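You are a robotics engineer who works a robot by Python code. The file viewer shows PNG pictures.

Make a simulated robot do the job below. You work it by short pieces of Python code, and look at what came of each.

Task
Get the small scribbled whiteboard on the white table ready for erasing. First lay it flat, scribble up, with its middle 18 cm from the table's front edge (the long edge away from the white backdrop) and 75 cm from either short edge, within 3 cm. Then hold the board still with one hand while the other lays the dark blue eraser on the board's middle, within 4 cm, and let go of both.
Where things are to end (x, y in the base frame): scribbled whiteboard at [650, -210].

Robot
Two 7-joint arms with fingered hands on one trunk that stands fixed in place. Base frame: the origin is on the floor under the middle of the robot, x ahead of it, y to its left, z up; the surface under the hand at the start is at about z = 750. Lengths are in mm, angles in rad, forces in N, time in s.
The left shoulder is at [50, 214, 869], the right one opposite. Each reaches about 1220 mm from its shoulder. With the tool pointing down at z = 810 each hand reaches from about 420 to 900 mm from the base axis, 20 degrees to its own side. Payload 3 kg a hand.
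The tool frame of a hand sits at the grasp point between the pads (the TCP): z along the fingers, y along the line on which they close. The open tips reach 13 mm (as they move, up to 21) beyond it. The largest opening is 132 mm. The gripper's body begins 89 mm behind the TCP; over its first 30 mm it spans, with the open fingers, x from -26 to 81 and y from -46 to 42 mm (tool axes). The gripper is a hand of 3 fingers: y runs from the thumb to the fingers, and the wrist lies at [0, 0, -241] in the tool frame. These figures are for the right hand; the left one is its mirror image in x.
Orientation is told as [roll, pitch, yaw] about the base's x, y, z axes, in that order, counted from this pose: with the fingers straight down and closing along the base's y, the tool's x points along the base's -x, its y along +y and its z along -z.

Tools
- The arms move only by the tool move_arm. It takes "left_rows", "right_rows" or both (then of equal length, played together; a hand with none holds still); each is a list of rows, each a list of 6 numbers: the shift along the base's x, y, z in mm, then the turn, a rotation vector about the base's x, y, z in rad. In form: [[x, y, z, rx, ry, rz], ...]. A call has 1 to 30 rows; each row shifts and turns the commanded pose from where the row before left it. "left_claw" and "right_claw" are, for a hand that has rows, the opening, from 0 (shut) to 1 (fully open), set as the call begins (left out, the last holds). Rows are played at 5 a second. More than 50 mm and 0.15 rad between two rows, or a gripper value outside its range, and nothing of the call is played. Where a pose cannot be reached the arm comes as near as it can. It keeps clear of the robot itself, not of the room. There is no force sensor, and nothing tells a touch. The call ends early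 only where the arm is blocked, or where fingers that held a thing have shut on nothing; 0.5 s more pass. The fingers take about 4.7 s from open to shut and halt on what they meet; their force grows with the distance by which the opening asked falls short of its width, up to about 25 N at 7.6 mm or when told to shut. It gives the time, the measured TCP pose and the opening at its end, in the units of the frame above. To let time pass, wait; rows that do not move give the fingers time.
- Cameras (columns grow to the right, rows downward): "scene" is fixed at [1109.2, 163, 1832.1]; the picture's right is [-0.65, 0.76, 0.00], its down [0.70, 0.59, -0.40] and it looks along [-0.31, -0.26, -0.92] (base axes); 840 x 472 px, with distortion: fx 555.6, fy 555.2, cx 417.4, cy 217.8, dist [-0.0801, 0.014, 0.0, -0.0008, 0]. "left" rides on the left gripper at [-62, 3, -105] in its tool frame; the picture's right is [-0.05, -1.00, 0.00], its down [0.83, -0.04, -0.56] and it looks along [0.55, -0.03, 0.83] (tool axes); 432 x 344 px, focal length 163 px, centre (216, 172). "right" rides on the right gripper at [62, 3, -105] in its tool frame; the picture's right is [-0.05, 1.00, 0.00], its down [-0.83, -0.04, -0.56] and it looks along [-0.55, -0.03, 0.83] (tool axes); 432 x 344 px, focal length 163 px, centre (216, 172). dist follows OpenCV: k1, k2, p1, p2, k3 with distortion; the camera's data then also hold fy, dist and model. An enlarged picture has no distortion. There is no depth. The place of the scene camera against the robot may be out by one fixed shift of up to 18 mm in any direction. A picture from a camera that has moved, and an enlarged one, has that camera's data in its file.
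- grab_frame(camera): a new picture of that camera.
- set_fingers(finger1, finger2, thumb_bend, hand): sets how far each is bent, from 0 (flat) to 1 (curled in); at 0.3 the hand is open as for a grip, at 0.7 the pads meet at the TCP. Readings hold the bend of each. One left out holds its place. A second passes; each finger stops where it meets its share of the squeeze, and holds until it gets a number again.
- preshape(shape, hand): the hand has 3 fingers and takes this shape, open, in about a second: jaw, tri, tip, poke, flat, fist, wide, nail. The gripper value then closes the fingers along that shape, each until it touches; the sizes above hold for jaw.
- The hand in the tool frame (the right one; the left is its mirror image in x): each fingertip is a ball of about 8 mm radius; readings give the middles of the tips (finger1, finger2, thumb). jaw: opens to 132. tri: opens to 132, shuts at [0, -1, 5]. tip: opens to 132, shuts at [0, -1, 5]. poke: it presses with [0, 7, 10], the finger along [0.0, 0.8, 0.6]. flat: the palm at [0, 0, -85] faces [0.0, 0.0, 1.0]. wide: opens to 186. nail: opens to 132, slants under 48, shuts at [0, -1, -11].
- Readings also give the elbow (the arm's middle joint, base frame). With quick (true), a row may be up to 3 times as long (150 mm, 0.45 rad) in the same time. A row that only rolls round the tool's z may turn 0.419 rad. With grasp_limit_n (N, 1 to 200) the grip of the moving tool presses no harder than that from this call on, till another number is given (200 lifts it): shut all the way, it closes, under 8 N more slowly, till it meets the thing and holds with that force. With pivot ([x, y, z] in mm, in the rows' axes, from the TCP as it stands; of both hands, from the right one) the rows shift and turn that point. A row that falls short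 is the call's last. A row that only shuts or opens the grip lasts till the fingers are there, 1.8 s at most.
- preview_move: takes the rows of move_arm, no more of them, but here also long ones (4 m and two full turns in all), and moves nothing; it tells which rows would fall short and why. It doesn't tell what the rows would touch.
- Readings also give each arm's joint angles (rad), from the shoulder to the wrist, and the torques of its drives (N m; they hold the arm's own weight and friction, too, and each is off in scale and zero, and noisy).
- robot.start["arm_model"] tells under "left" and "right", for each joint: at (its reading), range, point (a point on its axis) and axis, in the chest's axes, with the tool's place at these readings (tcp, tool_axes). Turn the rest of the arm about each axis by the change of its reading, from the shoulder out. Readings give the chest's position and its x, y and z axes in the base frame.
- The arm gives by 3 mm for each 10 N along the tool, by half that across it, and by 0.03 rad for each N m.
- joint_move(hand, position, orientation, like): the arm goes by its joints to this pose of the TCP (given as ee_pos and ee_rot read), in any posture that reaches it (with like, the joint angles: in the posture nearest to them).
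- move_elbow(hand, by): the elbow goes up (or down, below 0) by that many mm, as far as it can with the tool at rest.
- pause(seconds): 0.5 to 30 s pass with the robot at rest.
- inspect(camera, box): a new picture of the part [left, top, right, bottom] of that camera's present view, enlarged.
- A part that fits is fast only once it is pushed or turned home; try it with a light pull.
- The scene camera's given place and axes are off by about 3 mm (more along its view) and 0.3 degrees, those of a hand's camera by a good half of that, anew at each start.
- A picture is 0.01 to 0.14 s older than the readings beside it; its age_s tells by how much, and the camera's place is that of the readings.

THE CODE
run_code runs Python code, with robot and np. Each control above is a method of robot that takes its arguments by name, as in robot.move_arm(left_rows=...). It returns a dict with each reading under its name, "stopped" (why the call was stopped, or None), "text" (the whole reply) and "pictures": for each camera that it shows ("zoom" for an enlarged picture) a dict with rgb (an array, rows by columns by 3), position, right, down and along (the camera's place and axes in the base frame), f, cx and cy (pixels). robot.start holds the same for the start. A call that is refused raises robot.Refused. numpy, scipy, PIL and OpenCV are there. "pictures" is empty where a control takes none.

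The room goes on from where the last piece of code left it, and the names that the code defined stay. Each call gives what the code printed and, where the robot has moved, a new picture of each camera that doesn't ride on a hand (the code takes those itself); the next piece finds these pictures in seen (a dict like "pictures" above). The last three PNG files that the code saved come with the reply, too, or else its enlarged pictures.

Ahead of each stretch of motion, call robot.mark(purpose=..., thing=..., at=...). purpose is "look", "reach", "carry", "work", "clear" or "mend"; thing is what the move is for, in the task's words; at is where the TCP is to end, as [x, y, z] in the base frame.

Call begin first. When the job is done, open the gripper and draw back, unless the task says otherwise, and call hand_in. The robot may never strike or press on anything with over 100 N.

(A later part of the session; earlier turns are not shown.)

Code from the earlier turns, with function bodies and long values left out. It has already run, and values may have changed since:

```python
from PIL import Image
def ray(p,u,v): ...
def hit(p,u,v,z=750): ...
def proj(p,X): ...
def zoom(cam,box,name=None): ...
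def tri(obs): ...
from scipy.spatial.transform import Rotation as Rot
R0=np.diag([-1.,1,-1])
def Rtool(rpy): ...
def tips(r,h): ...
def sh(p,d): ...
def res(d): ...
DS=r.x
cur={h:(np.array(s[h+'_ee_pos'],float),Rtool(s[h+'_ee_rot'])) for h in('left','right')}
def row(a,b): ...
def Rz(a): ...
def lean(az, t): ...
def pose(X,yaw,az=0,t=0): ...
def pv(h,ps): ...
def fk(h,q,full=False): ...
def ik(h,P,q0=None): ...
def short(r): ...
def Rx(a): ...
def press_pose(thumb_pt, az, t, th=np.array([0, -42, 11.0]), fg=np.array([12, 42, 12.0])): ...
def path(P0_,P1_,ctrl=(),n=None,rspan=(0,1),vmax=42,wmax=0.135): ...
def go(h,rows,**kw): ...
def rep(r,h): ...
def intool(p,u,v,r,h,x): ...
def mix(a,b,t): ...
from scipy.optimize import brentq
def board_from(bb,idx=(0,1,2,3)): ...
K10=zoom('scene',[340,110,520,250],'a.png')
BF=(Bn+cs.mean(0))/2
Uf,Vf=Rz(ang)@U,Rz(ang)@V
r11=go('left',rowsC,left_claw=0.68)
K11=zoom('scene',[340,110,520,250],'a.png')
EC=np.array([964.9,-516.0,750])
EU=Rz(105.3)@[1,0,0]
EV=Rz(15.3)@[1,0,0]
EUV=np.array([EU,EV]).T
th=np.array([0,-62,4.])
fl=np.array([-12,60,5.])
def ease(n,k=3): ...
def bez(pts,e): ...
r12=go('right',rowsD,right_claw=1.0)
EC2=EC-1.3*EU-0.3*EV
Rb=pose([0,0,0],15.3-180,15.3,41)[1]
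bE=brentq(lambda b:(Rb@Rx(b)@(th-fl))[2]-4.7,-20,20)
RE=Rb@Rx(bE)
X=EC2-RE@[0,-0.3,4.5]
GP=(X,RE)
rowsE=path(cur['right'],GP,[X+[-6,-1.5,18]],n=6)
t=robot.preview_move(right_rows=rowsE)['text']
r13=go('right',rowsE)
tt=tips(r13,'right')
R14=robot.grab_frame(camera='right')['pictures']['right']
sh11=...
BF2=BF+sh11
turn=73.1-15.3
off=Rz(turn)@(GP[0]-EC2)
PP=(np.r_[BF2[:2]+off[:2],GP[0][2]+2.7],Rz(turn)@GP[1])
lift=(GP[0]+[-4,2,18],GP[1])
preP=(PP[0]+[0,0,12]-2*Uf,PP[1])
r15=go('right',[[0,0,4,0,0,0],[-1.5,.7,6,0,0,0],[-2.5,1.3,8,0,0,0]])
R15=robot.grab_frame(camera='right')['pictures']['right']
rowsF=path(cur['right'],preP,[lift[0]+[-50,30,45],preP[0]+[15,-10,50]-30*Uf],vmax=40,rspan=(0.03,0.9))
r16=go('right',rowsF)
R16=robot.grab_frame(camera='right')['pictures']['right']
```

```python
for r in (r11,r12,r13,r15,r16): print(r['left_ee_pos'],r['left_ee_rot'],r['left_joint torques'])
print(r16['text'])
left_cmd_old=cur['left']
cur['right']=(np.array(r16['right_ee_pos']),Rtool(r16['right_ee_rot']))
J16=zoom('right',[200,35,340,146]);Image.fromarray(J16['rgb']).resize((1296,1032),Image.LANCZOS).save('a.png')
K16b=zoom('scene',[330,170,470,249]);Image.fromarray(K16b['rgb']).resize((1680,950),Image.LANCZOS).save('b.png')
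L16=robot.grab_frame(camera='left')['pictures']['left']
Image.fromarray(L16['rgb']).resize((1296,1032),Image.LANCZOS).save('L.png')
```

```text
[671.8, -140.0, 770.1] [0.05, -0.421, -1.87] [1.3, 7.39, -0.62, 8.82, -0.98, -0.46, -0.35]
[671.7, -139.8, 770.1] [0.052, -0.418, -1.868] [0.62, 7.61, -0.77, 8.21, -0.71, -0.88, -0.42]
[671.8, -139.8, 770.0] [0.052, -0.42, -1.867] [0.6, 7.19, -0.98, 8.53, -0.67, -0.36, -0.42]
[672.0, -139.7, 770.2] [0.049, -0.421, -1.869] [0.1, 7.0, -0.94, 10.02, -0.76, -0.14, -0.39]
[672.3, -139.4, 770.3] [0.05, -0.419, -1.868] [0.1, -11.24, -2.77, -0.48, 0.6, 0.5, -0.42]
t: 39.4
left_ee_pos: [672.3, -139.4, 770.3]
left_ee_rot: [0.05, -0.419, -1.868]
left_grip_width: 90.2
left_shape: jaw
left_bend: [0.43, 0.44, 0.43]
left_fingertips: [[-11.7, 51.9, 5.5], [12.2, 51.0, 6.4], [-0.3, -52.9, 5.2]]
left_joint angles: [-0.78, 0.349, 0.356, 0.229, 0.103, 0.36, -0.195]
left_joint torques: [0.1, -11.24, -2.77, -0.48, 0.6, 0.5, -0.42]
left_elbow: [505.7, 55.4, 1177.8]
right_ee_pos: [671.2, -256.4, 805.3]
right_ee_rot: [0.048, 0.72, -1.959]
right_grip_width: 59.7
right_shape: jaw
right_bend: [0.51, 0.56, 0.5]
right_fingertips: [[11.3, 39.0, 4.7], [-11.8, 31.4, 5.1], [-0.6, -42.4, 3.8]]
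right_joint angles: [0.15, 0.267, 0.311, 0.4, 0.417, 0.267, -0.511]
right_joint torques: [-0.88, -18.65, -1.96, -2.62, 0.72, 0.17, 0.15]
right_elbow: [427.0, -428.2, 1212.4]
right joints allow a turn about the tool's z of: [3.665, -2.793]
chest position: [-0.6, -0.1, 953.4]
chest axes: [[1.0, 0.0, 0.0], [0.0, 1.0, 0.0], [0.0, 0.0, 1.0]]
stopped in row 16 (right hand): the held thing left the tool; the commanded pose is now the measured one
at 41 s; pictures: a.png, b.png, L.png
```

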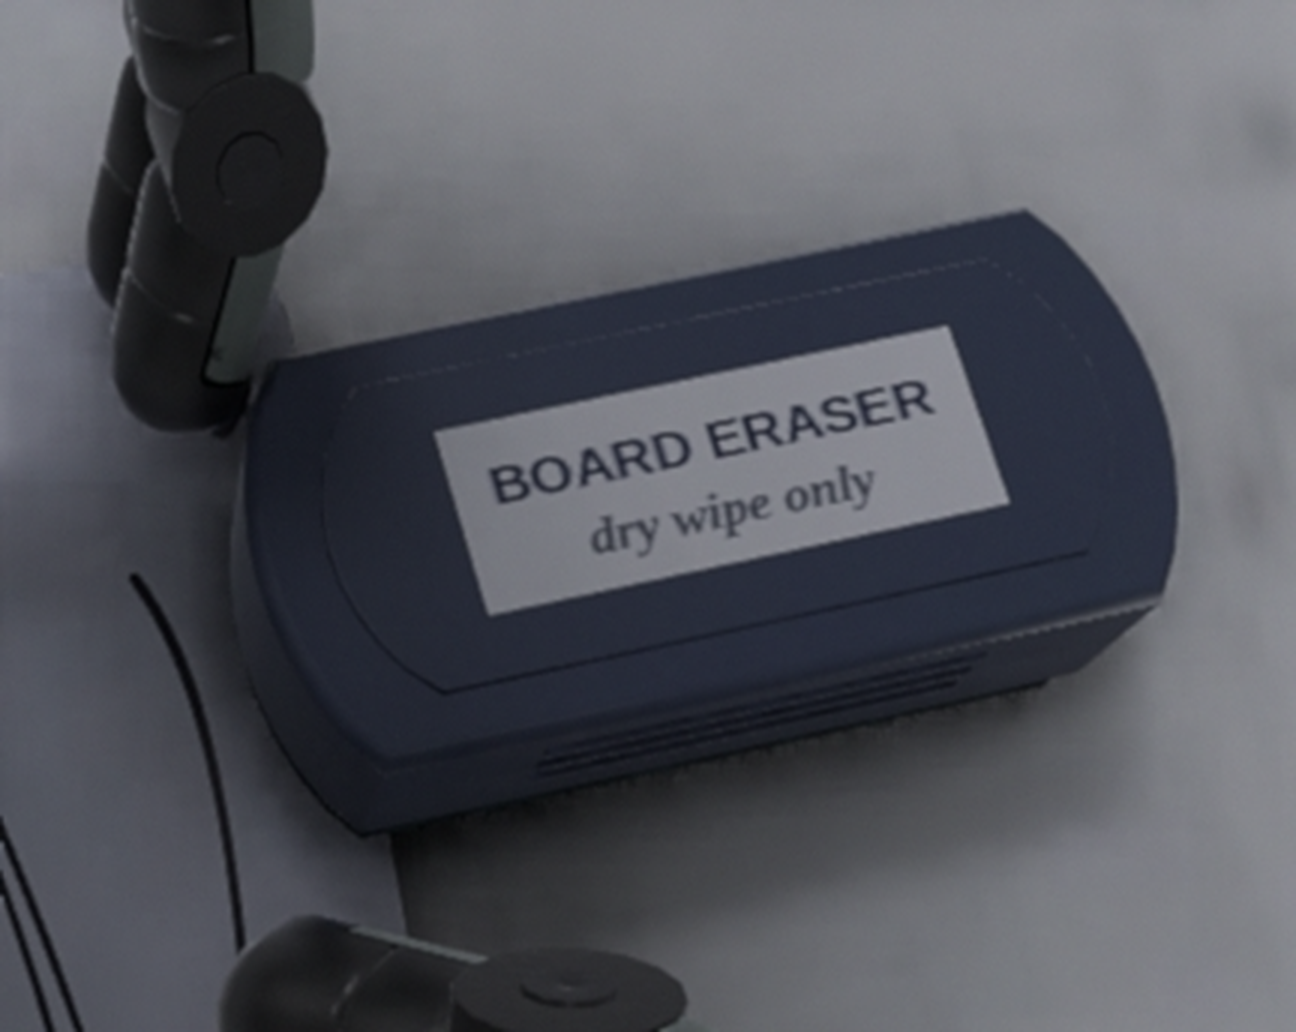

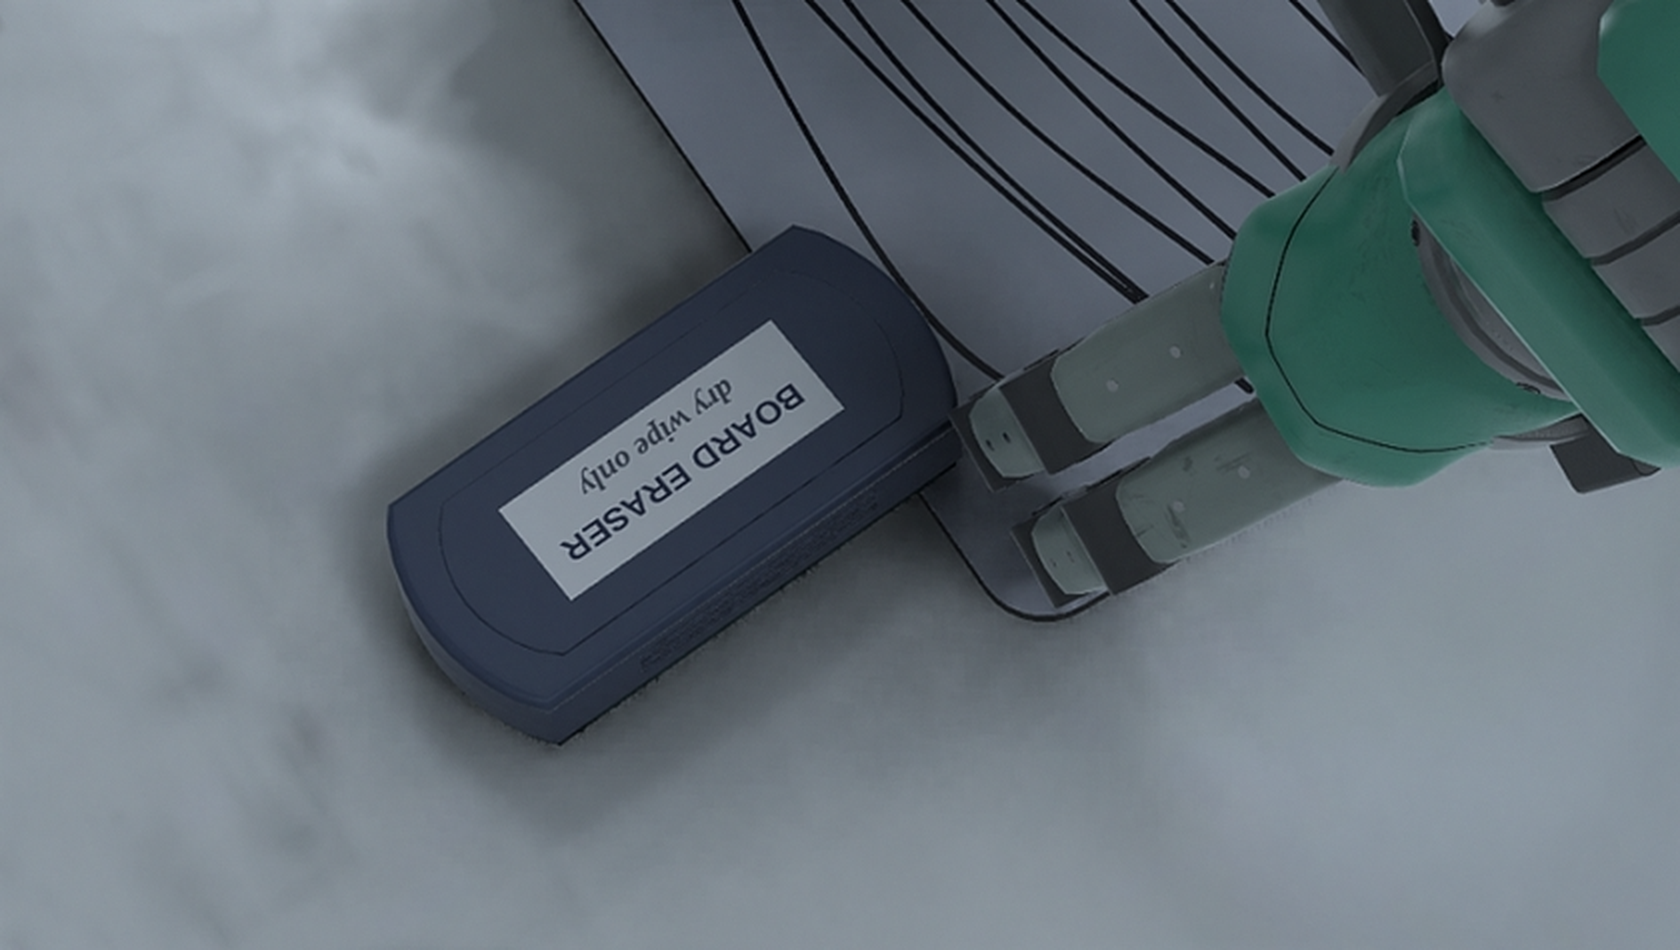

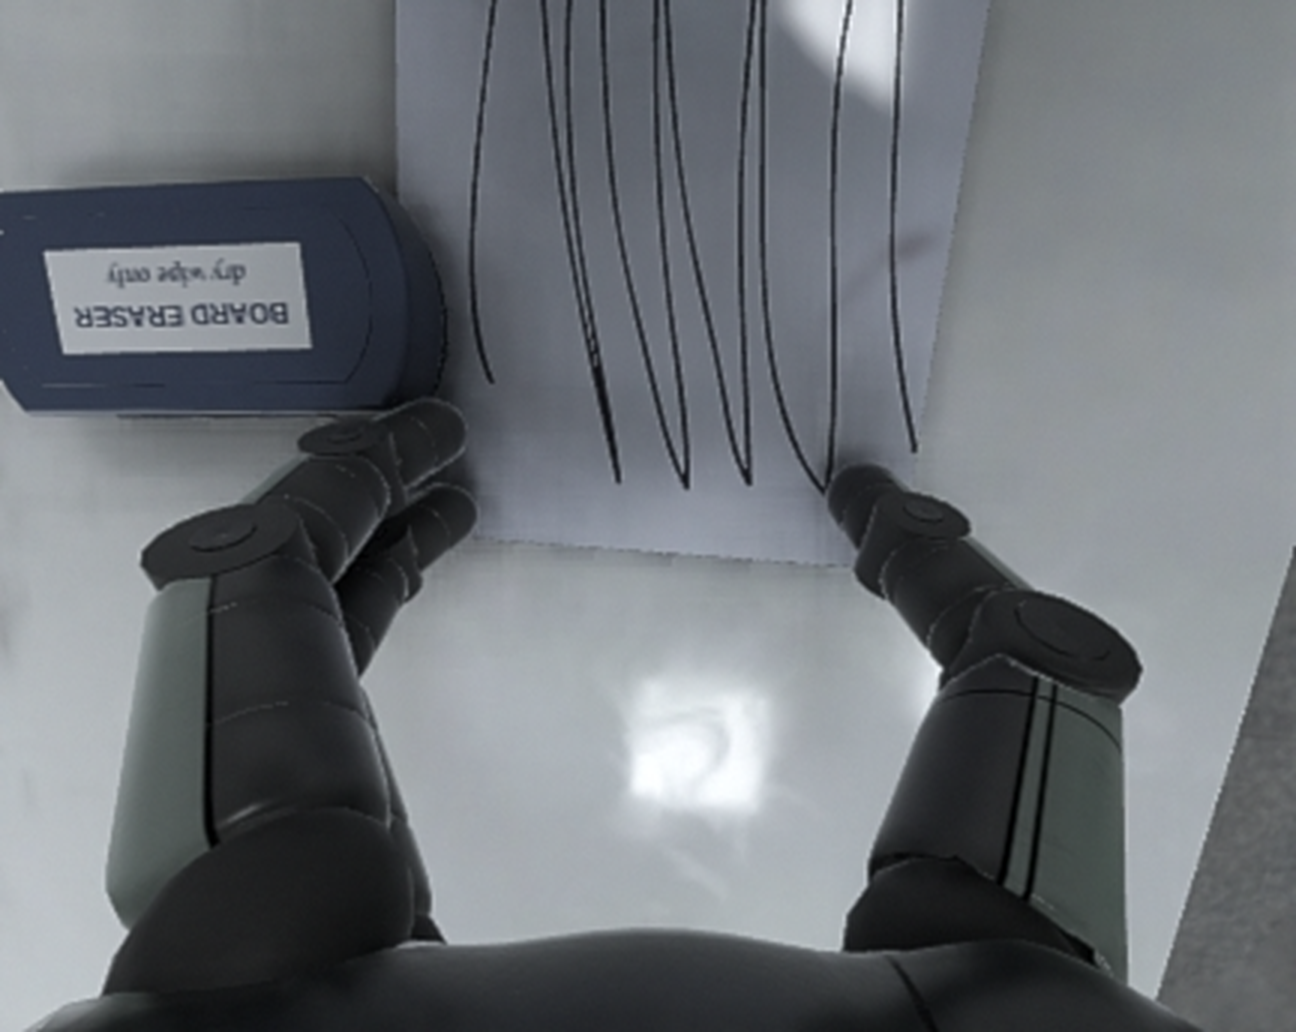

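```python
print(robot.preview_move(left_rows=[[0]*6],right_rows=[[0]*6])['text']);print(tips(r16,'left'))
cur['left']=(np.array(r16['left_ee_pos']),Rtool(r16['left_ee_rot']))
lab=[((434,431),(844,408),(312,346)),((948,325),(571,601),(64,354)),((1010,502),(498,509),(45,251)),((489,615),(771,320),(300,242))]
Q=[]
for a,b_,c in lab:
    t=tri([(J16,a[0]/3,a[1]/3),(sh(K16b,DS),b_[0]/2,b_[1]/2),(L16,c[0]/3,c[1]/3)]);Q.append(t[0]);print(t,hit(J16,a[0]/3,a[1]/3,774))
Q=np.array(Q);E3=Q.mean(0);d=Q[1]-Q[0]+Q[2]-Q[3];azG=np.degrees(np.arctan2(d[1],d[0]));UVf=np.array([Uf,Vf]).T
print(E3,azG,(E3-BF2)@UVf)
def spheres(h,P,half):
    sx=1 if h=='right' else -1;S=[]
    k1=40.7+(half-32)*0.57;k2=47.5+(half-32)*0.25
    for x,sg in((12,1),(-12,1),(0,-1)):
        pts=np.array([[x,sg*half,5,9.5],[x,sg*k1,-23,13],[x,sg*(k2+3),-53,15],[x,sg*32,-95,15]])
        for a,b in zip(pts,pts[1:]): S+=[a+(b-a)*t for t in np.linspace(0,1,4)]
    S+=[[0,18,-112,30],[0,-18,-112,30],[0,0,-140,40],[0,0,-185,52],[0,0,-241,58],[0,0,-290,58],[sx*66,3,-112,19],[sx*42,3,-115,14]]
    S=np.array(S,float);return P[0]+S[:,:3]@P[1].T,S[:,3]
def clear(PLf,PRt,hr,hl=53):
    a,ra=spheres('left',PLf,hl);b,rb=spheres('right',PRt,hr)
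    return round(float((np.linalg.norm(a[:,None]-b[None],axis=2)-ra[:,None]-rb[None]).min()))
tl=tips(r11,'left');axl=tl[2]-tl[1];axl[2]=0;axl/=np.linalg.norm(axl);pv_=(tl[1]+tl[2])/2-[0,0,9]
def leftlean(e,deg=18,dz=-2.5):
    Rq=Rot.from_rotvec(np.radians(deg)*e*axl).as_matrix();return pv_+Rq@(cur['left'][0]-pv_)+[0,0,dz*min(1,3*e)],Rq@cur['left'][1]
HL=leftlean(1);print(HL[0],HL[1][:,2])
RG=Rz(azG-180)@R0
G2=(np.r_[E3[:2],767.5]+2*(Rz(azG)@[1,0,0]),RG)
preG2=(G2[0]+[0,0,32],RG)
P2=(np.r_[BF2[:2],768.6]+2*Vf,Rz(-16.9-180)@R0)
N=13;es=ease(N,2);el=np.r_[ease(7,2),np.ones(N-7)]
y1=np.degrees(r16['right_ee_rot']);
psR=[cur['right']]+[(bez([cur['right'][0],cur['right'][0]+40*Vf+[0,0,8],preG2[0]-55*Uf+[0,0,22],preG2[0]],e),Rtool(np.radians([y1[0]*(1-e),y1[1]*(1-e),y1[2]+(azG-180-y1[2])*e]))) for e in es[1:]]
psL=[leftlean(e) for e in el]
print([clear(a,b,48) for a,b in zip(psL,psR)],clear(HL,G2,48),[clear(HL,mix((G2[0]+[0,0,20],RG),P2,t),40) for t in np.linspace(0,1,8)])
print([round(float(min(p[2]-r for p,r in zip(*spheres('right',b,48))))) for b in psR])
rL=[row(a,b) for a,b in zip(psL,psL[1:])];rR=[row(a,b) for a,b in zip(psR,psR[1:])];a=np.array(rR);print(np.linalg.norm(a[:,:3],axis=1).max(),np.linalg.norm(a[:,3:],axis=1).max())
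print(robot.preview_move(left_rows=rL+[[0]*6]*2,right_rows=rR+[row(preG2,G2),row(G2,P2)])['text'])
```

```text
every row is in reach
left fingertips at the last pose, as now bent (base frame): [[718.0, -167.0, 771.0], [726.0, -146.0, 763.0], [620.0, -126.0, 764.0]]
right fingertips at the last pose, as now bent (base frame): [[688.0, -249.0, 809.0], [674.0, -263.0, 793.0], [661.0, -249.0, 802.0]]
[[ 718.65 -166.01  772.41]
 [ 724.11 -145.25  761.83]
 [ 621.02 -127.31  763.26]]
(array([ 738.59, -190.26,  776.06]), [0.8, 0.3, 0.9]) [ 738.76 -189.45  774.  ]
(array([ 797.12, -202.78,  774.18]), [1.5, 0.5, 1.5]) [ 795.33 -203.35  774.  ]
(array([ 792.17, -224.42,  774.25]), [1.3, 0.5, 1.2]) [ 790.66 -224.55  774.  ]
(array([ 733.87, -211.67,  775.99]), [0.7, 0.2, 0.8]) [ 734.02 -211.05  774.  ]
[ 765.44 -207.28  775.12] -12.21086551145885 [ 42.94 110.34]
[ 673.2  -134.41  767.87] [-0.12 -0.66 -0.74]
[86, 90, 87, 77, 67, 57, 48, 41, 34, 30, 29, 31, 31, 32] 28 [32, 19, 6, -5, -3, 10, 24, 40]
[786, 787, 788, 791, 793, 795, 796, 797, 796, 795, 793, 790, 787, 785]
13.31116777879163 0.14243691436712896
every row is in reach
left fingertips at the last pose, as now bent (base frame): [[720.0, -160.0, 775.0], [726.0, -143.0, 760.0], [620.0, -123.0, 760.0]]
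right fingertips at the last pose, as now bent (base frame): [[657.0, -232.0, 762.0], [637.0, -218.0, 762.0], [653.0, -205.0, 764.0]]
at 41 s; pictures: scene
```

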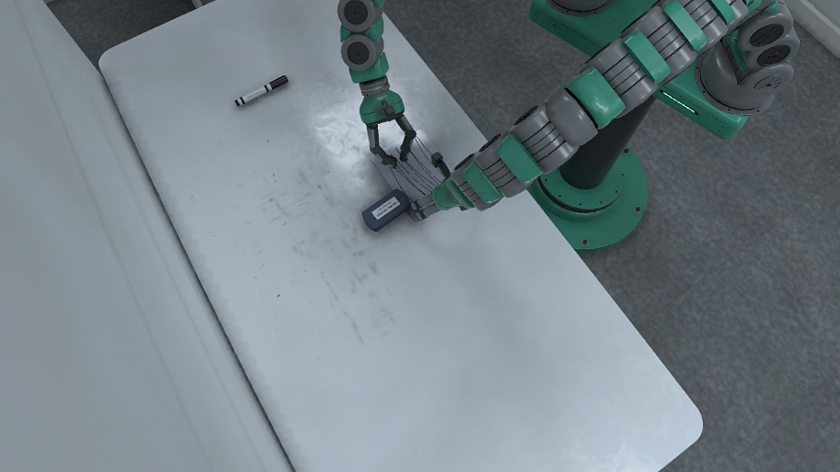

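```python
def go2(rL,rR,**kw):
    r=robot.move_arm(left_rows=rL,right_rows=rR,**kw)
    for h,rows in(('left',rL),('right',rR)):
        X,Rm=cur[h]
        for w in rows: X=X+w[:3];Rm=Rot.from_rotvec(w[3:]).as_matrix()@Rm
        cur[h]=(X,Rm);rep(r,h)
    return r
robot.mark(purpose='mend',thing='dark blue eraser',at=[float(v) for v in G2[0]])
r17=go2(rL,rR,right_claw=0.58)
R17=robot.grab_frame(camera='right')['pictures']['right']
Image.fromarray(R17['rgb']).resize((1296,1032),Image.LANCZOS).save('R.png')
L17=robot.grab_frame(camera='left')['pictures']['left']
Image.fromarray(L17['rgb']).resize((1296,1032),Image.LANCZOS).save('L.png')
K17=zoom('scene',[320,110,500,250],'a.png')
```

```text
t 44.4 stopped None
cmd [ 673.2  -134.41  767.87] meas [672.3, -135.7, 769.0] roterr [1.67 3.44 2.62]
grip_width 90.2
bend [0.43, 0.43, 0.43]
fingertips [[-11.7, 51.9, 5.5], [12.5, 53.3, 4.7], [0.6, -54.2, 4.4]]
joint angles [-0.817, 0.374, 0.48, 0.208, 0.368, 0.408, -0.501]
joint torques [-0.24, -2.04, -2.76, 2.12, -0.01, -1.73, -0.59]
[[ 719.01 -160.69  776.35]
 [ 726.1  -143.39  760.91]
 [ 619.6  -124.52  761.54]]
t 44.4 stopped None
cmd [ 767.39 -207.71  799.5 ] meas [766.8, -208.2, 798.7] roterr [-2.72  1.61 -1.47]
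grip_width 76.8
bend [0.47, 0.47, 0.47]
fingertips [[11.6, 45.9, 6.0], [-12.3, 45.9, 5.9], [0.0, -46.3, 3.8]]
joint angles [0.478, 0.37, -0.346, 0.148, 0.291, 0.452, 1.88]
joint torques [-0.47, -21.38, 5.43, -5.57, -0.06, 0.06, 0.06]
[[ 768.35 -255.53  792.83]
 [ 745.   -250.44  792.95]
 [ 776.65 -162.97  794.76]]
at 44 s; pictures: scene, R.png, L.png, a.png
```

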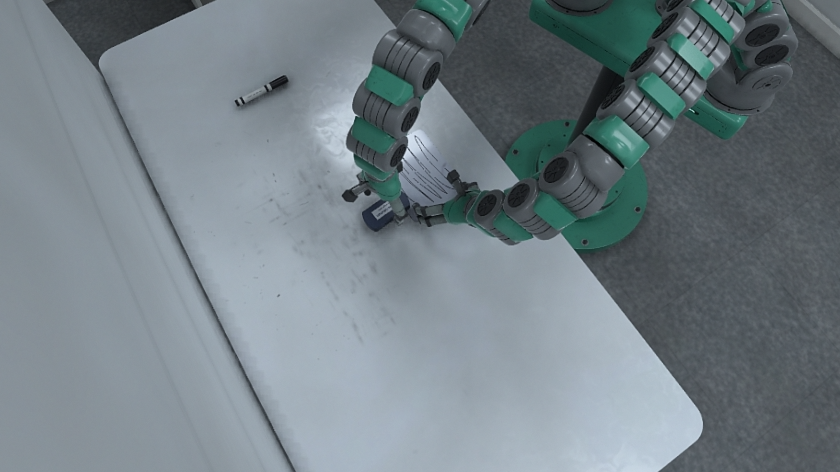

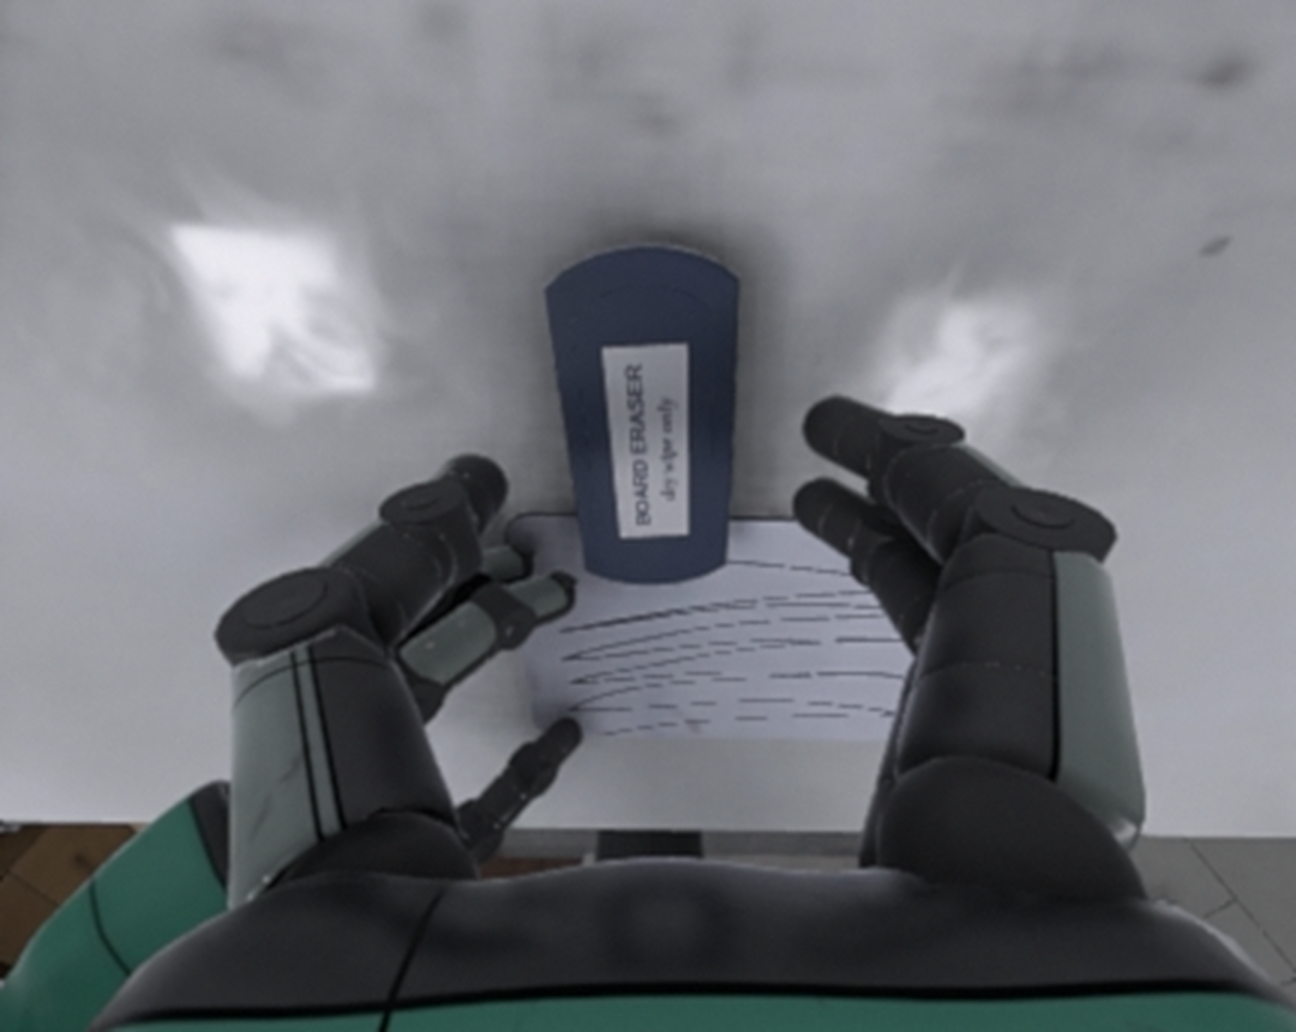

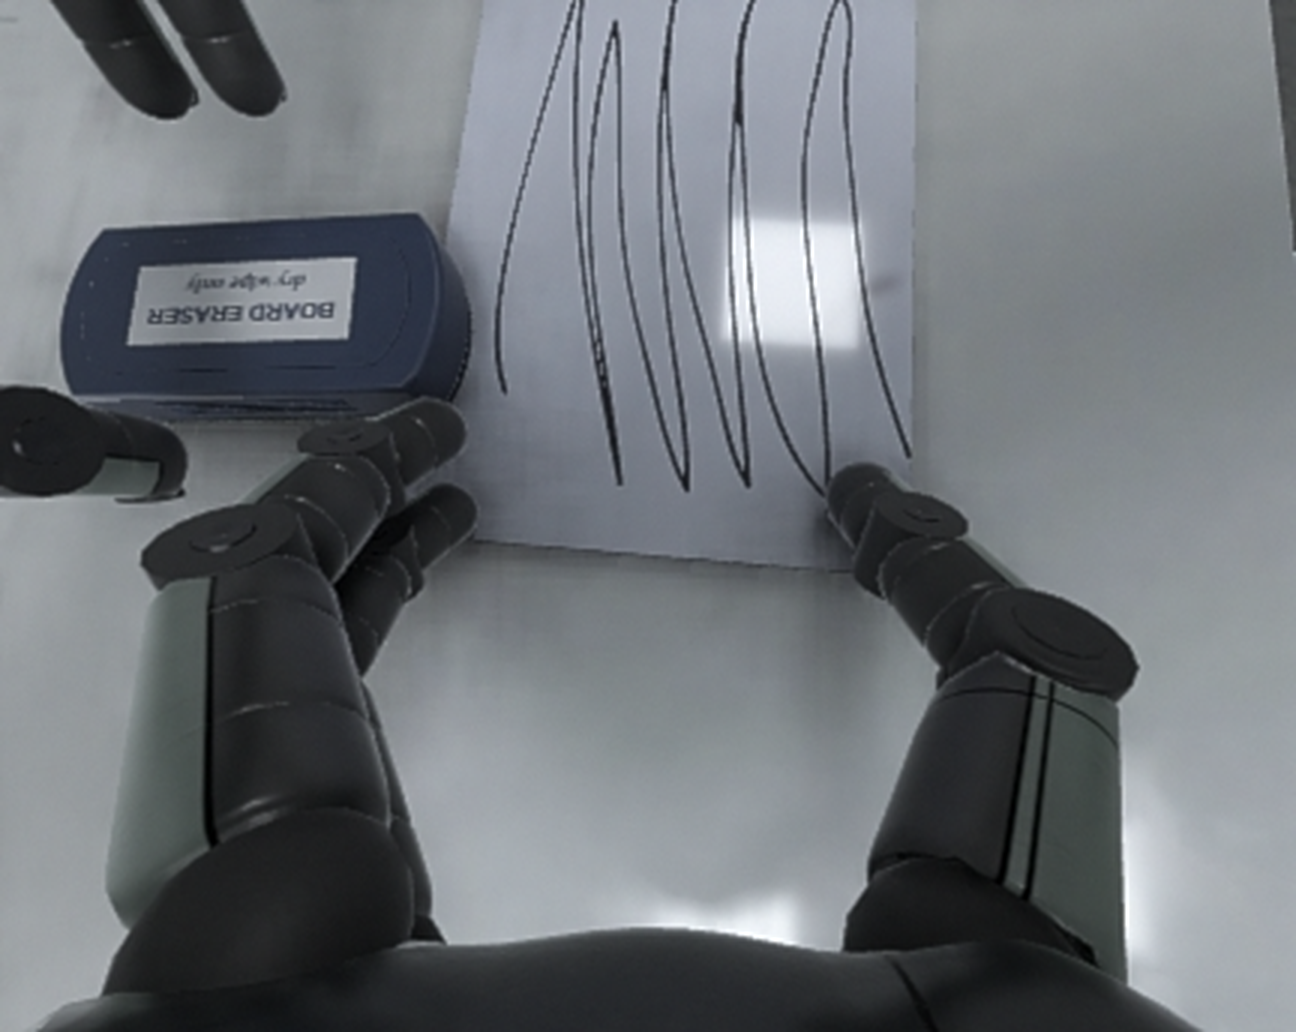

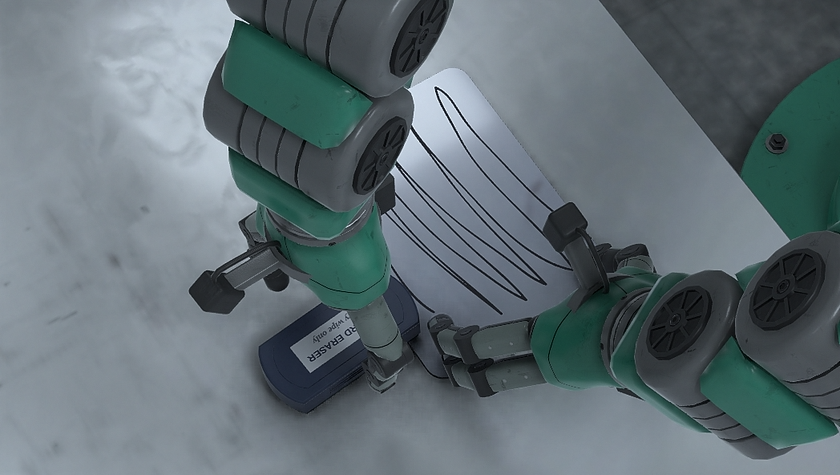

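```python
c=np.mean([hit(R17,u/3,v/3,z) for u,v,z in((602,348,774),(688,344,774),(689,535,775.8),(619,537,775.8))],0);print(c,E3)
assert np.linalg.norm((c-E3)[:2])<4
RG2=Rot.from_rotvec(np.radians(1.8)*(Rz(azG)@[0,1,0])).as_matrix()@RG
G2=(np.r_[E3[:2]+[0.3,0.3],767.5],RG2)
robot.mark(purpose='mend',thing='dark blue eraser',at=[float(v) for v in G2[0]])
r18=go('right',path(cur['right'],G2,n=4))
assert r18['stopped'] is None and abs(r18['right_ee_pos'][2]-767)<2.5
r19=go('right',[[0]*6],right_claw=0.0,grasp_limit_n=10)
R19=robot.grab_frame(camera='right')['pictures']['right']
Image.fromarray(R19['rgb']).resize((1296,1032),Image.LANCZOS).save('R.png')
L19=robot.grab_frame(camera='left')['pictures']['left']
Image.fromarray(L19['rgb']).resize((1296,1032),Image.LANCZOS).save('L.png')
print(r19['left_joint torques'])
```

```text
[ 764.51 -208.9   774.9 ] [ 765.44 -207.28  775.12]
t 45.6 stopped None
cmd [ 765.74 -206.98  767.5 ] meas [766.8, -207.9, 766.7] roterr [-2.81  1.2   1.62]
grip_width 76.8
bend [0.47, 0.47, 0.47]
fingertips [[11.6, 45.9, 6.0], [-12.3, 45.9, 5.9], [0.0, -46.3, 3.8]]
joint angles [0.468, 0.396, -0.337, 0.14, 0.25, 0.452, 1.892]
joint torques [-0.11, -20.86, 4.76, -5.89, 0.02, 0.14, 0.01]
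[[ 768.31 -255.19  760.47]
 [ 744.96 -250.17  761.33]
 [ 776.4  -162.62  762.76]]
t 47.7 stopped None
cmd [ 765.74 -206.98  767.5 ] meas [766.6, -208.0, 766.6] roterr [-3.23 -0.75  1.62]
grip_width 45.3
bend [0.56, 0.56, 0.56]
fingertips [[11.7, 31.5, 5.4], [-11.1, 30.8, 4.6], [0.2, -31.1, 4.2]]
joint angles [0.469, 0.394, -0.337, 0.14, 0.251, 0.452, 1.892]
joint torques [-0.23, -22.01, 4.96, -5.95, -0.11, -0.08, 0.13]
[[ 771.26 -241.24  760.95]
 [ 749.15 -235.77  762.43]
 [ 773.2  -177.62  762.3 ]]
[-0.06, -1.22, -2.5, 1.69, -0.16, -2.09, -0.61]
at 48 s; pictures: scene, R.png, L.png
```

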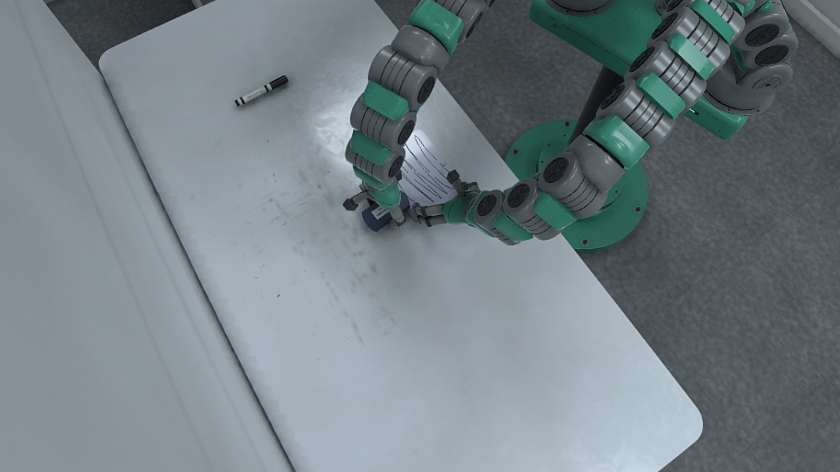

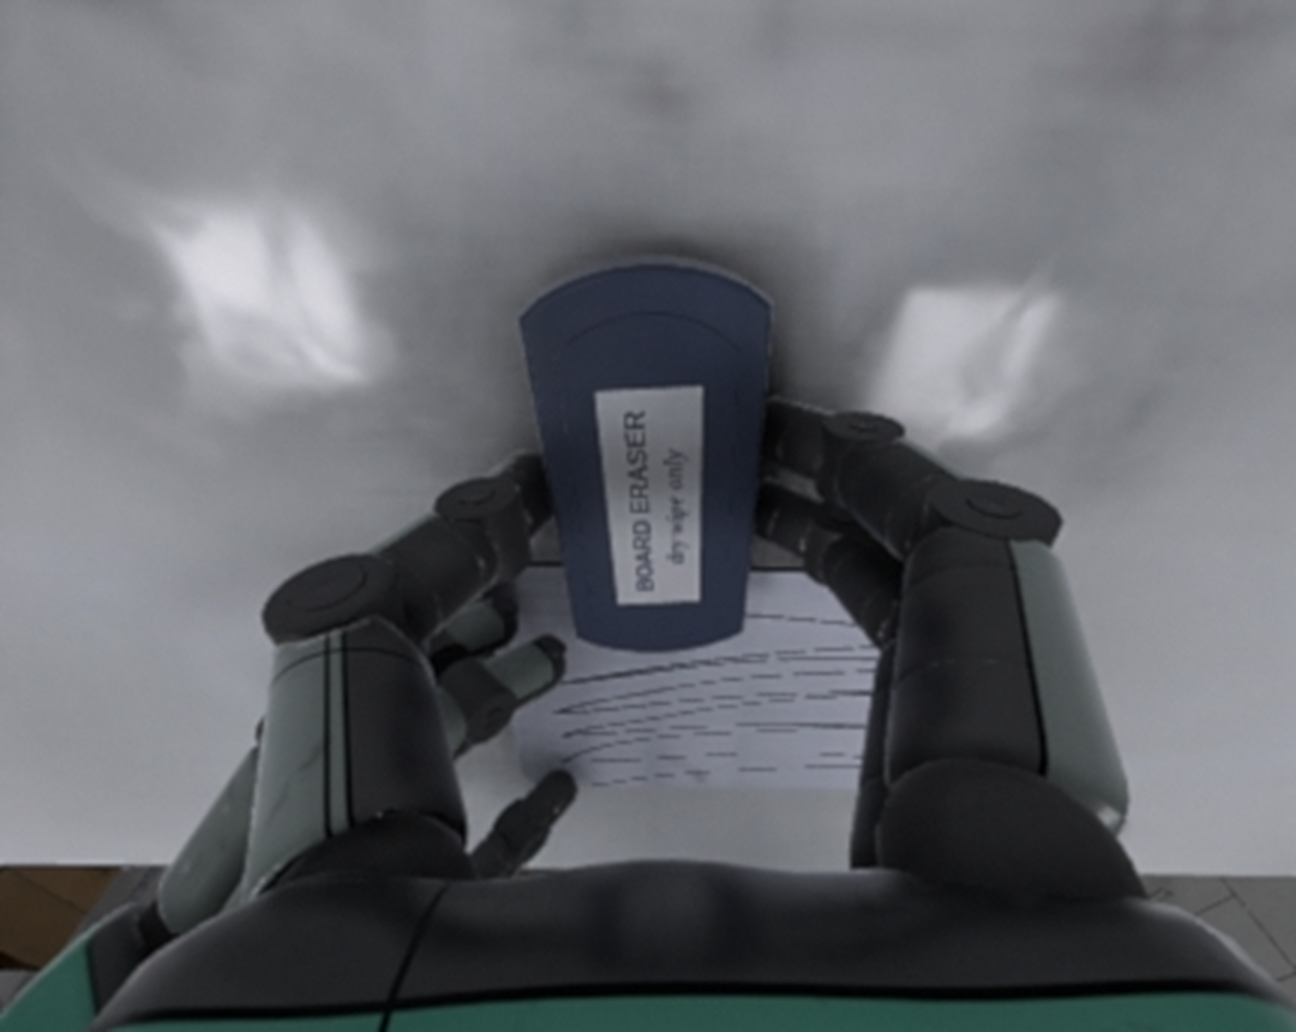

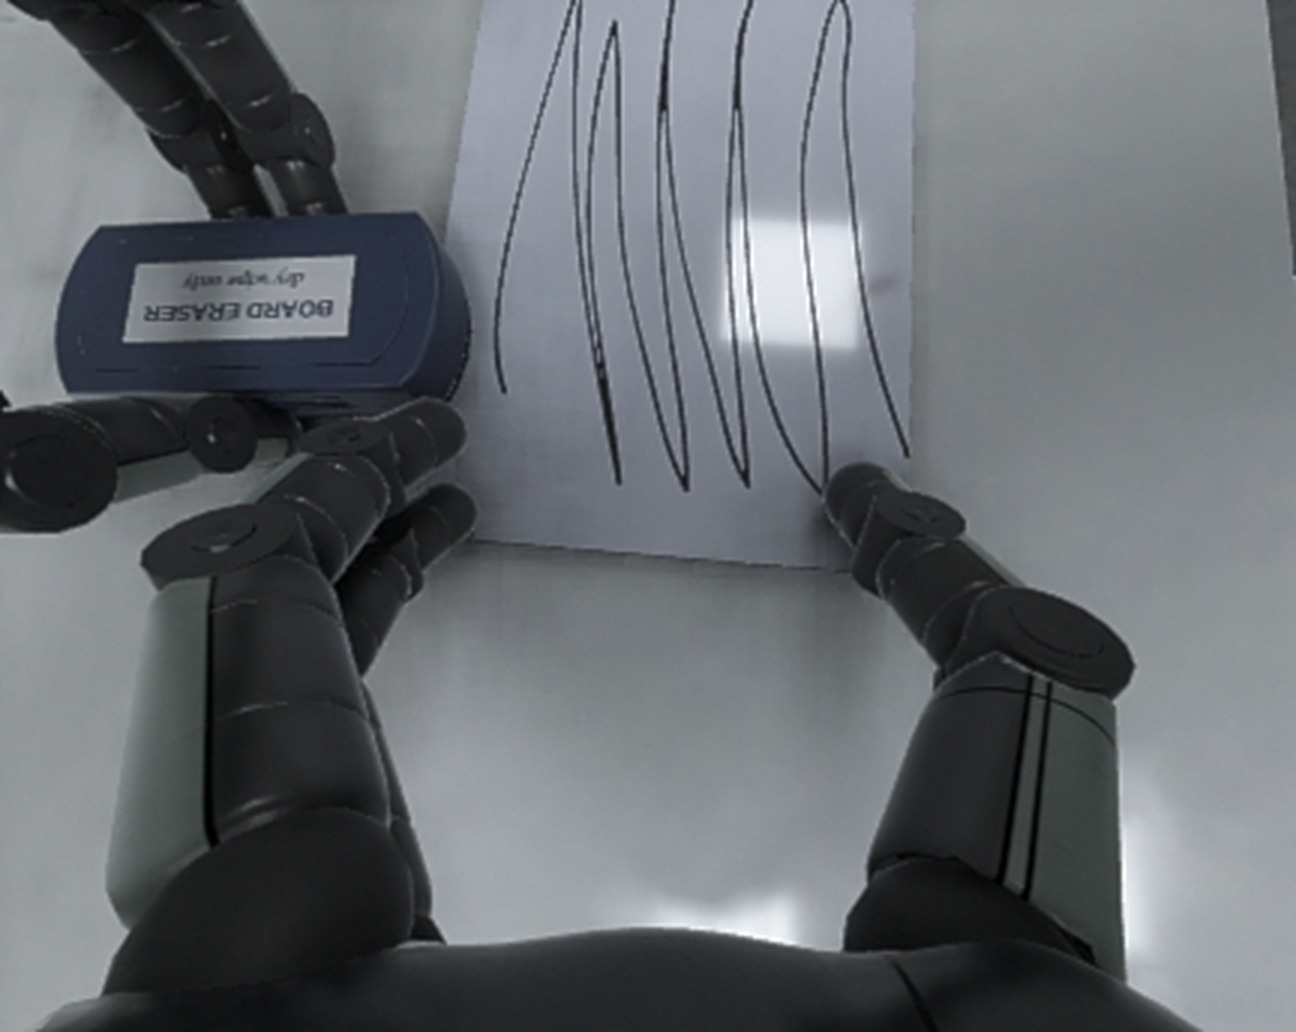

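```python
RP=Rot.from_rotvec(np.radians(0.6)*(Rz(-16.9)@[0,1,0])).as_matrix()@Rz(-16.9-180)@R0
P2=(np.r_[BF2[:2],768.2]+0.5*Vf,RP);preP2=(P2[0]+[0,0,8],RP)
X0=cur['right'][0]
rowsG=path(cur['right'],preP2,[X0+[0,0,34]-4*Uf,X0-75*Uf-10*Vf+[0,0,36],preP2[0]+[0,0,28]],n=10,rspan=(0.15,0.9))
X,Rr_=cur['right'];cl=[]
for w in rowsG:
    X=X+w[:3];Rr_=Rot.from_rotvec(w[3:]).as_matrix()@Rr_;cl.append(clear(cur['left'],(X,Rr_),31));print((X-BF2)@UVf,round(X[2]),cl[-1])
t=robot.preview_move(right_rows=rowsG)['text'];print(t)
assert min(cl)>=20 and t.startswith('every')
robot.mark(purpose='carry',thing='dark blue eraser',at=[float(v) for v in P2[0]])
r20=go('right',rowsG)
R20=robot.grab_frame(camera='right')['pictures']['right']
Image.fromarray(R20['rgb']).resize((1296,1032),Image.LANCZOS).save('R.png')
L20=robot.grab_frame(camera='left')['pictures']['left']
Image.fromarray(L20['rgb']).resize((1296,1032),Image.LANCZOS).save('L.png')
print(r20['left_joint torques'])
```

```text
[ 41.42 110.33] 774 31
[ 35.16 108.67] 783 33
[ 24.1  103.18] 791 33
[11.15 91.32] 797 32
[ 0.65 72.4 ] 799 31
[-4.53 49.  ] 799 33
[-4.61 26.39] 795 38
[-2.31  9.98] 789 44
[-0.46  2.09] 782 45
[0.  0.5] 776 45
every row is in reach
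right fingertips at the last pose, as now bent (base frame): [[651.0, -250.0, 771.0], [628.0, -243.0, 771.0], [657.0, -187.0, 772.0]]
t 50.2 stopped None
cmd [ 647.87 -216.43  776.2 ] meas [647.7, -216.1, 775.5] roterr [0.15 0.51 1.37]
grip_width 45.3
bend [0.56, 0.56, 0.56]
fingertips [[11.7, 31.5, 5.4], [-11.1, 30.8, 4.6], [0.2, -31.1, 4.2]]
joint angles [0.346, 0.253, -0.346, 0.354, 0.614, 0.314, 1.639]
joint torques [-1.05, -18.19, 5.96, -4.45, -0.13, -0.15, 0.19]
[[ 649.73 -249.62  769.97]
 [ 628.11 -242.36  771.02]
 [ 656.85 -186.38  771.3 ]]
[0.07, -3.26, -2.64, 1.43, 0.17, -1.47, -0.46]
at 50 s; pictures: scene, R.png, L.png
```

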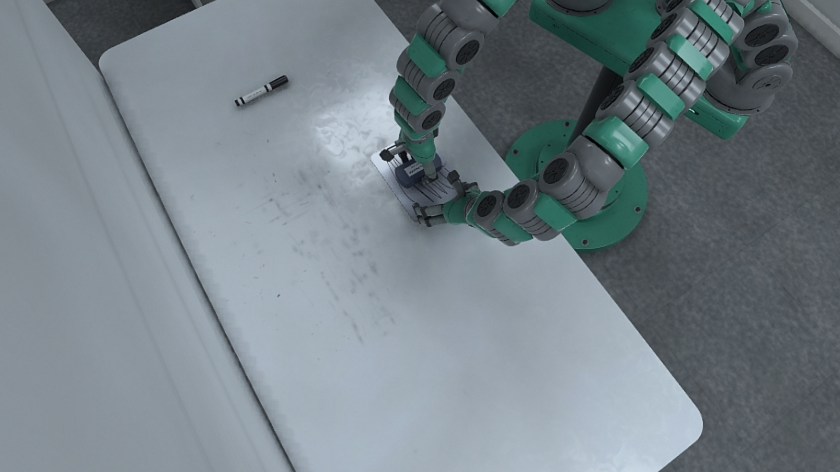

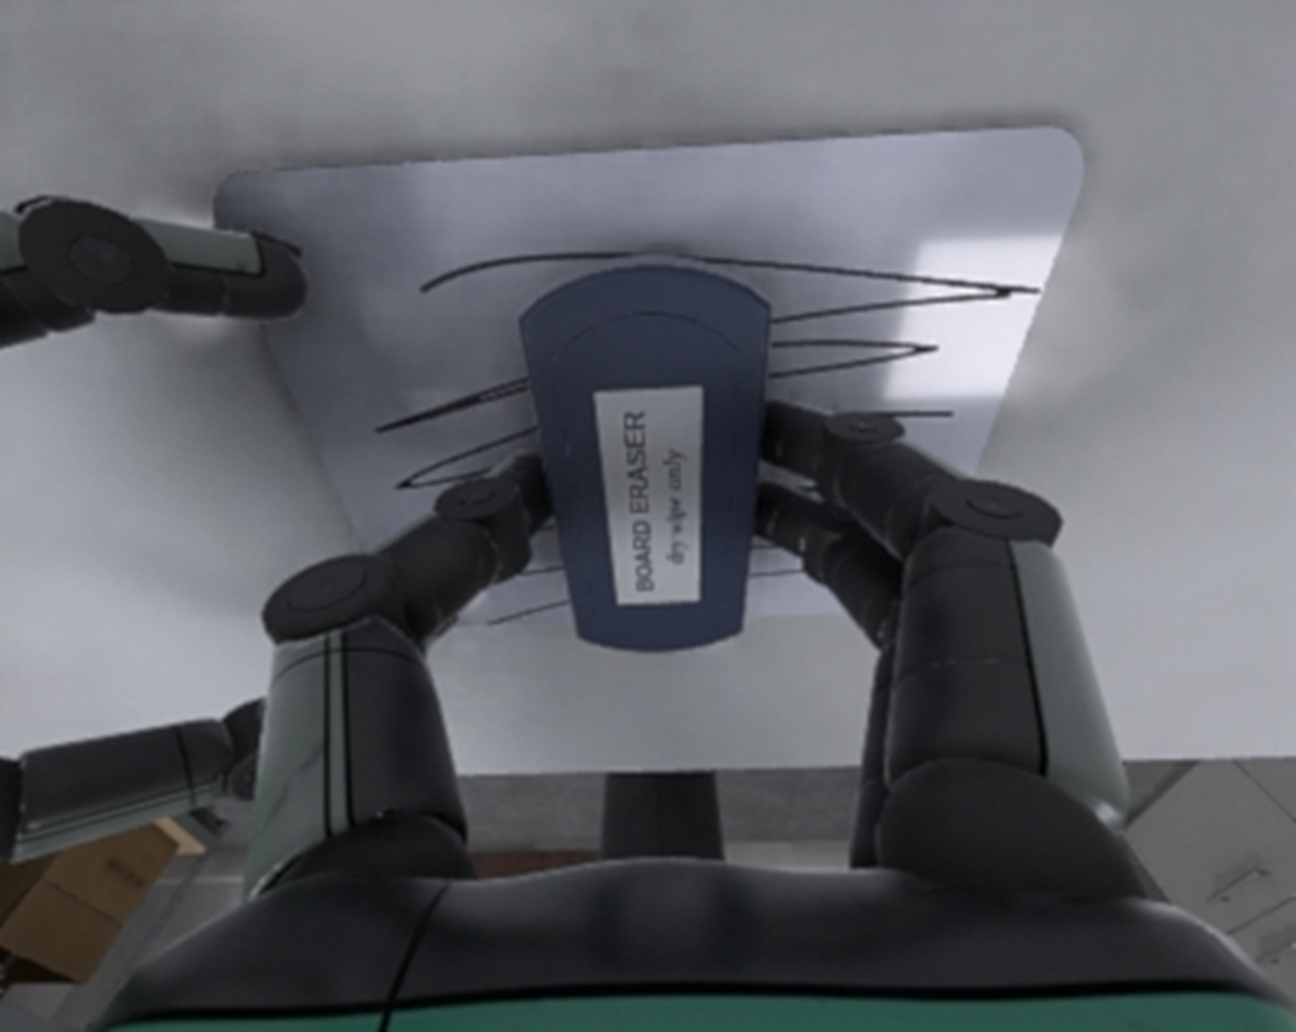

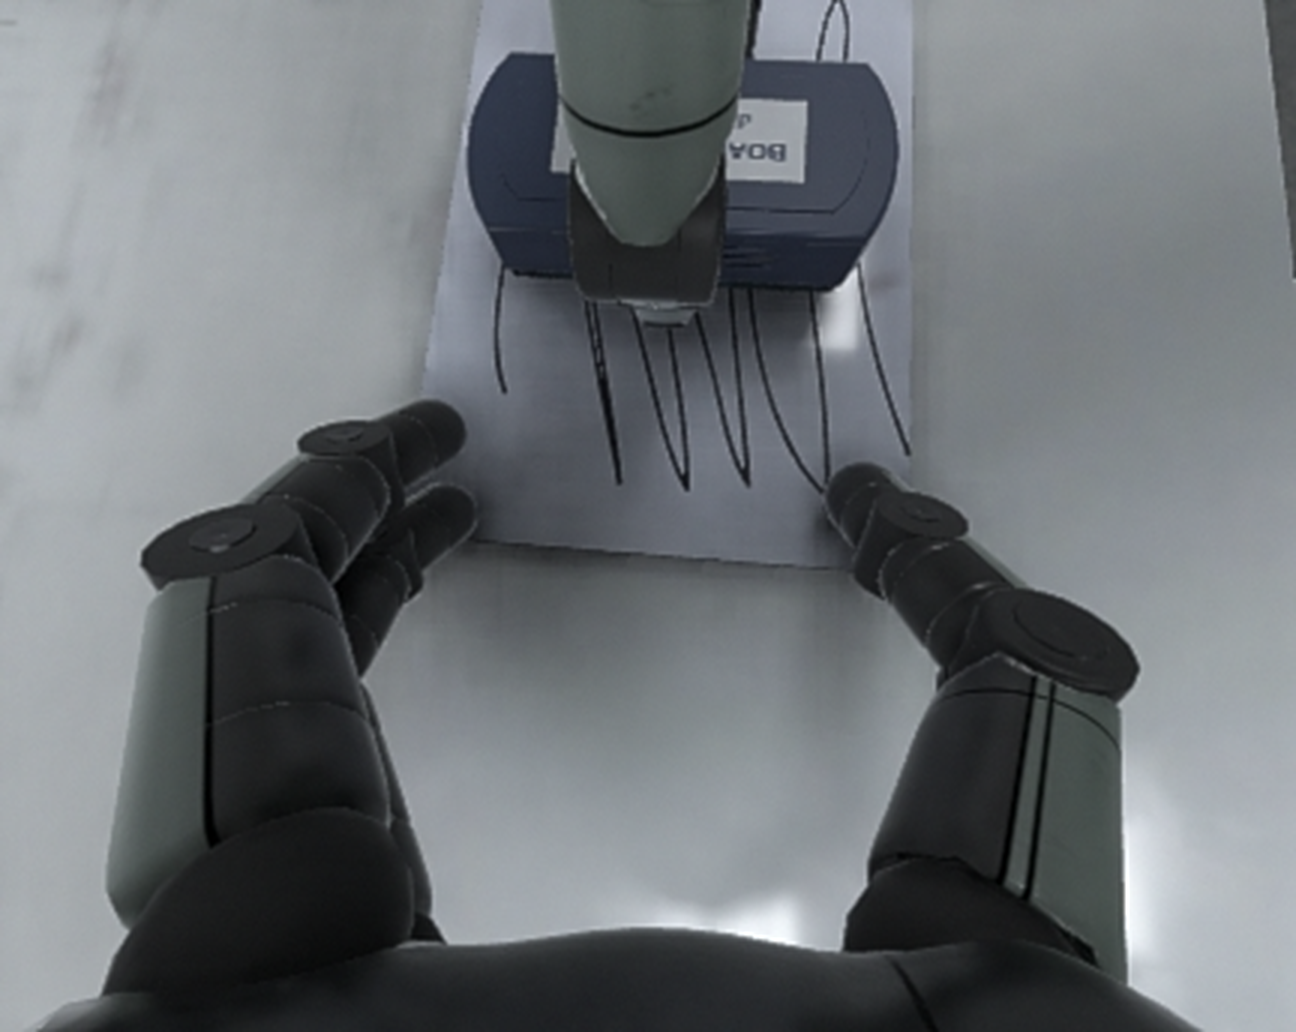

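```python
robot.mark(purpose='carry',thing='dark blue eraser',at=[float(v) for v in cur['right'][0]+[0,0,-9]])
r21=go('right',[[0,0,-4,0,0,0],[0,0,-3,0,0,0],[0,0,-2,0,0,0]])
print(r21['left_joint torques'])
L21=robot.grab_frame(camera='left')['pictures']['left']
Image.fromarray(L21['rgb']).resize((1296,1032),Image.LANCZOS).save('L.png')
```

```text
t 51.1 stopped None
cmd [ 647.87 -216.43  767.2 ] meas [648.4, -216.6, 768.2] roterr [0.15 0.51 1.37]
grip_width 45.3
bend [0.56, 0.56, 0.56]
fingertips [[11.7, 31.5, 5.4], [-11.1, 30.8, 4.6], [0.2, -31.1, 4.2]]
joint angles [0.346, 0.258, -0.346, 0.356, 0.614, 0.307, 1.639]
joint torques [-0.37, -19.28, 5.93, -4.31, -0.08, -0.05, 0.06]
[[ 650.43 -250.12  762.67]
 [ 628.81 -242.86  763.72]
 [ 657.55 -186.88  764.  ]]
[-0.23, -2.12, -2.83, 3.51, 0.0, -1.08, -0.47]
at 51 s; pictures: scene, L.png
```

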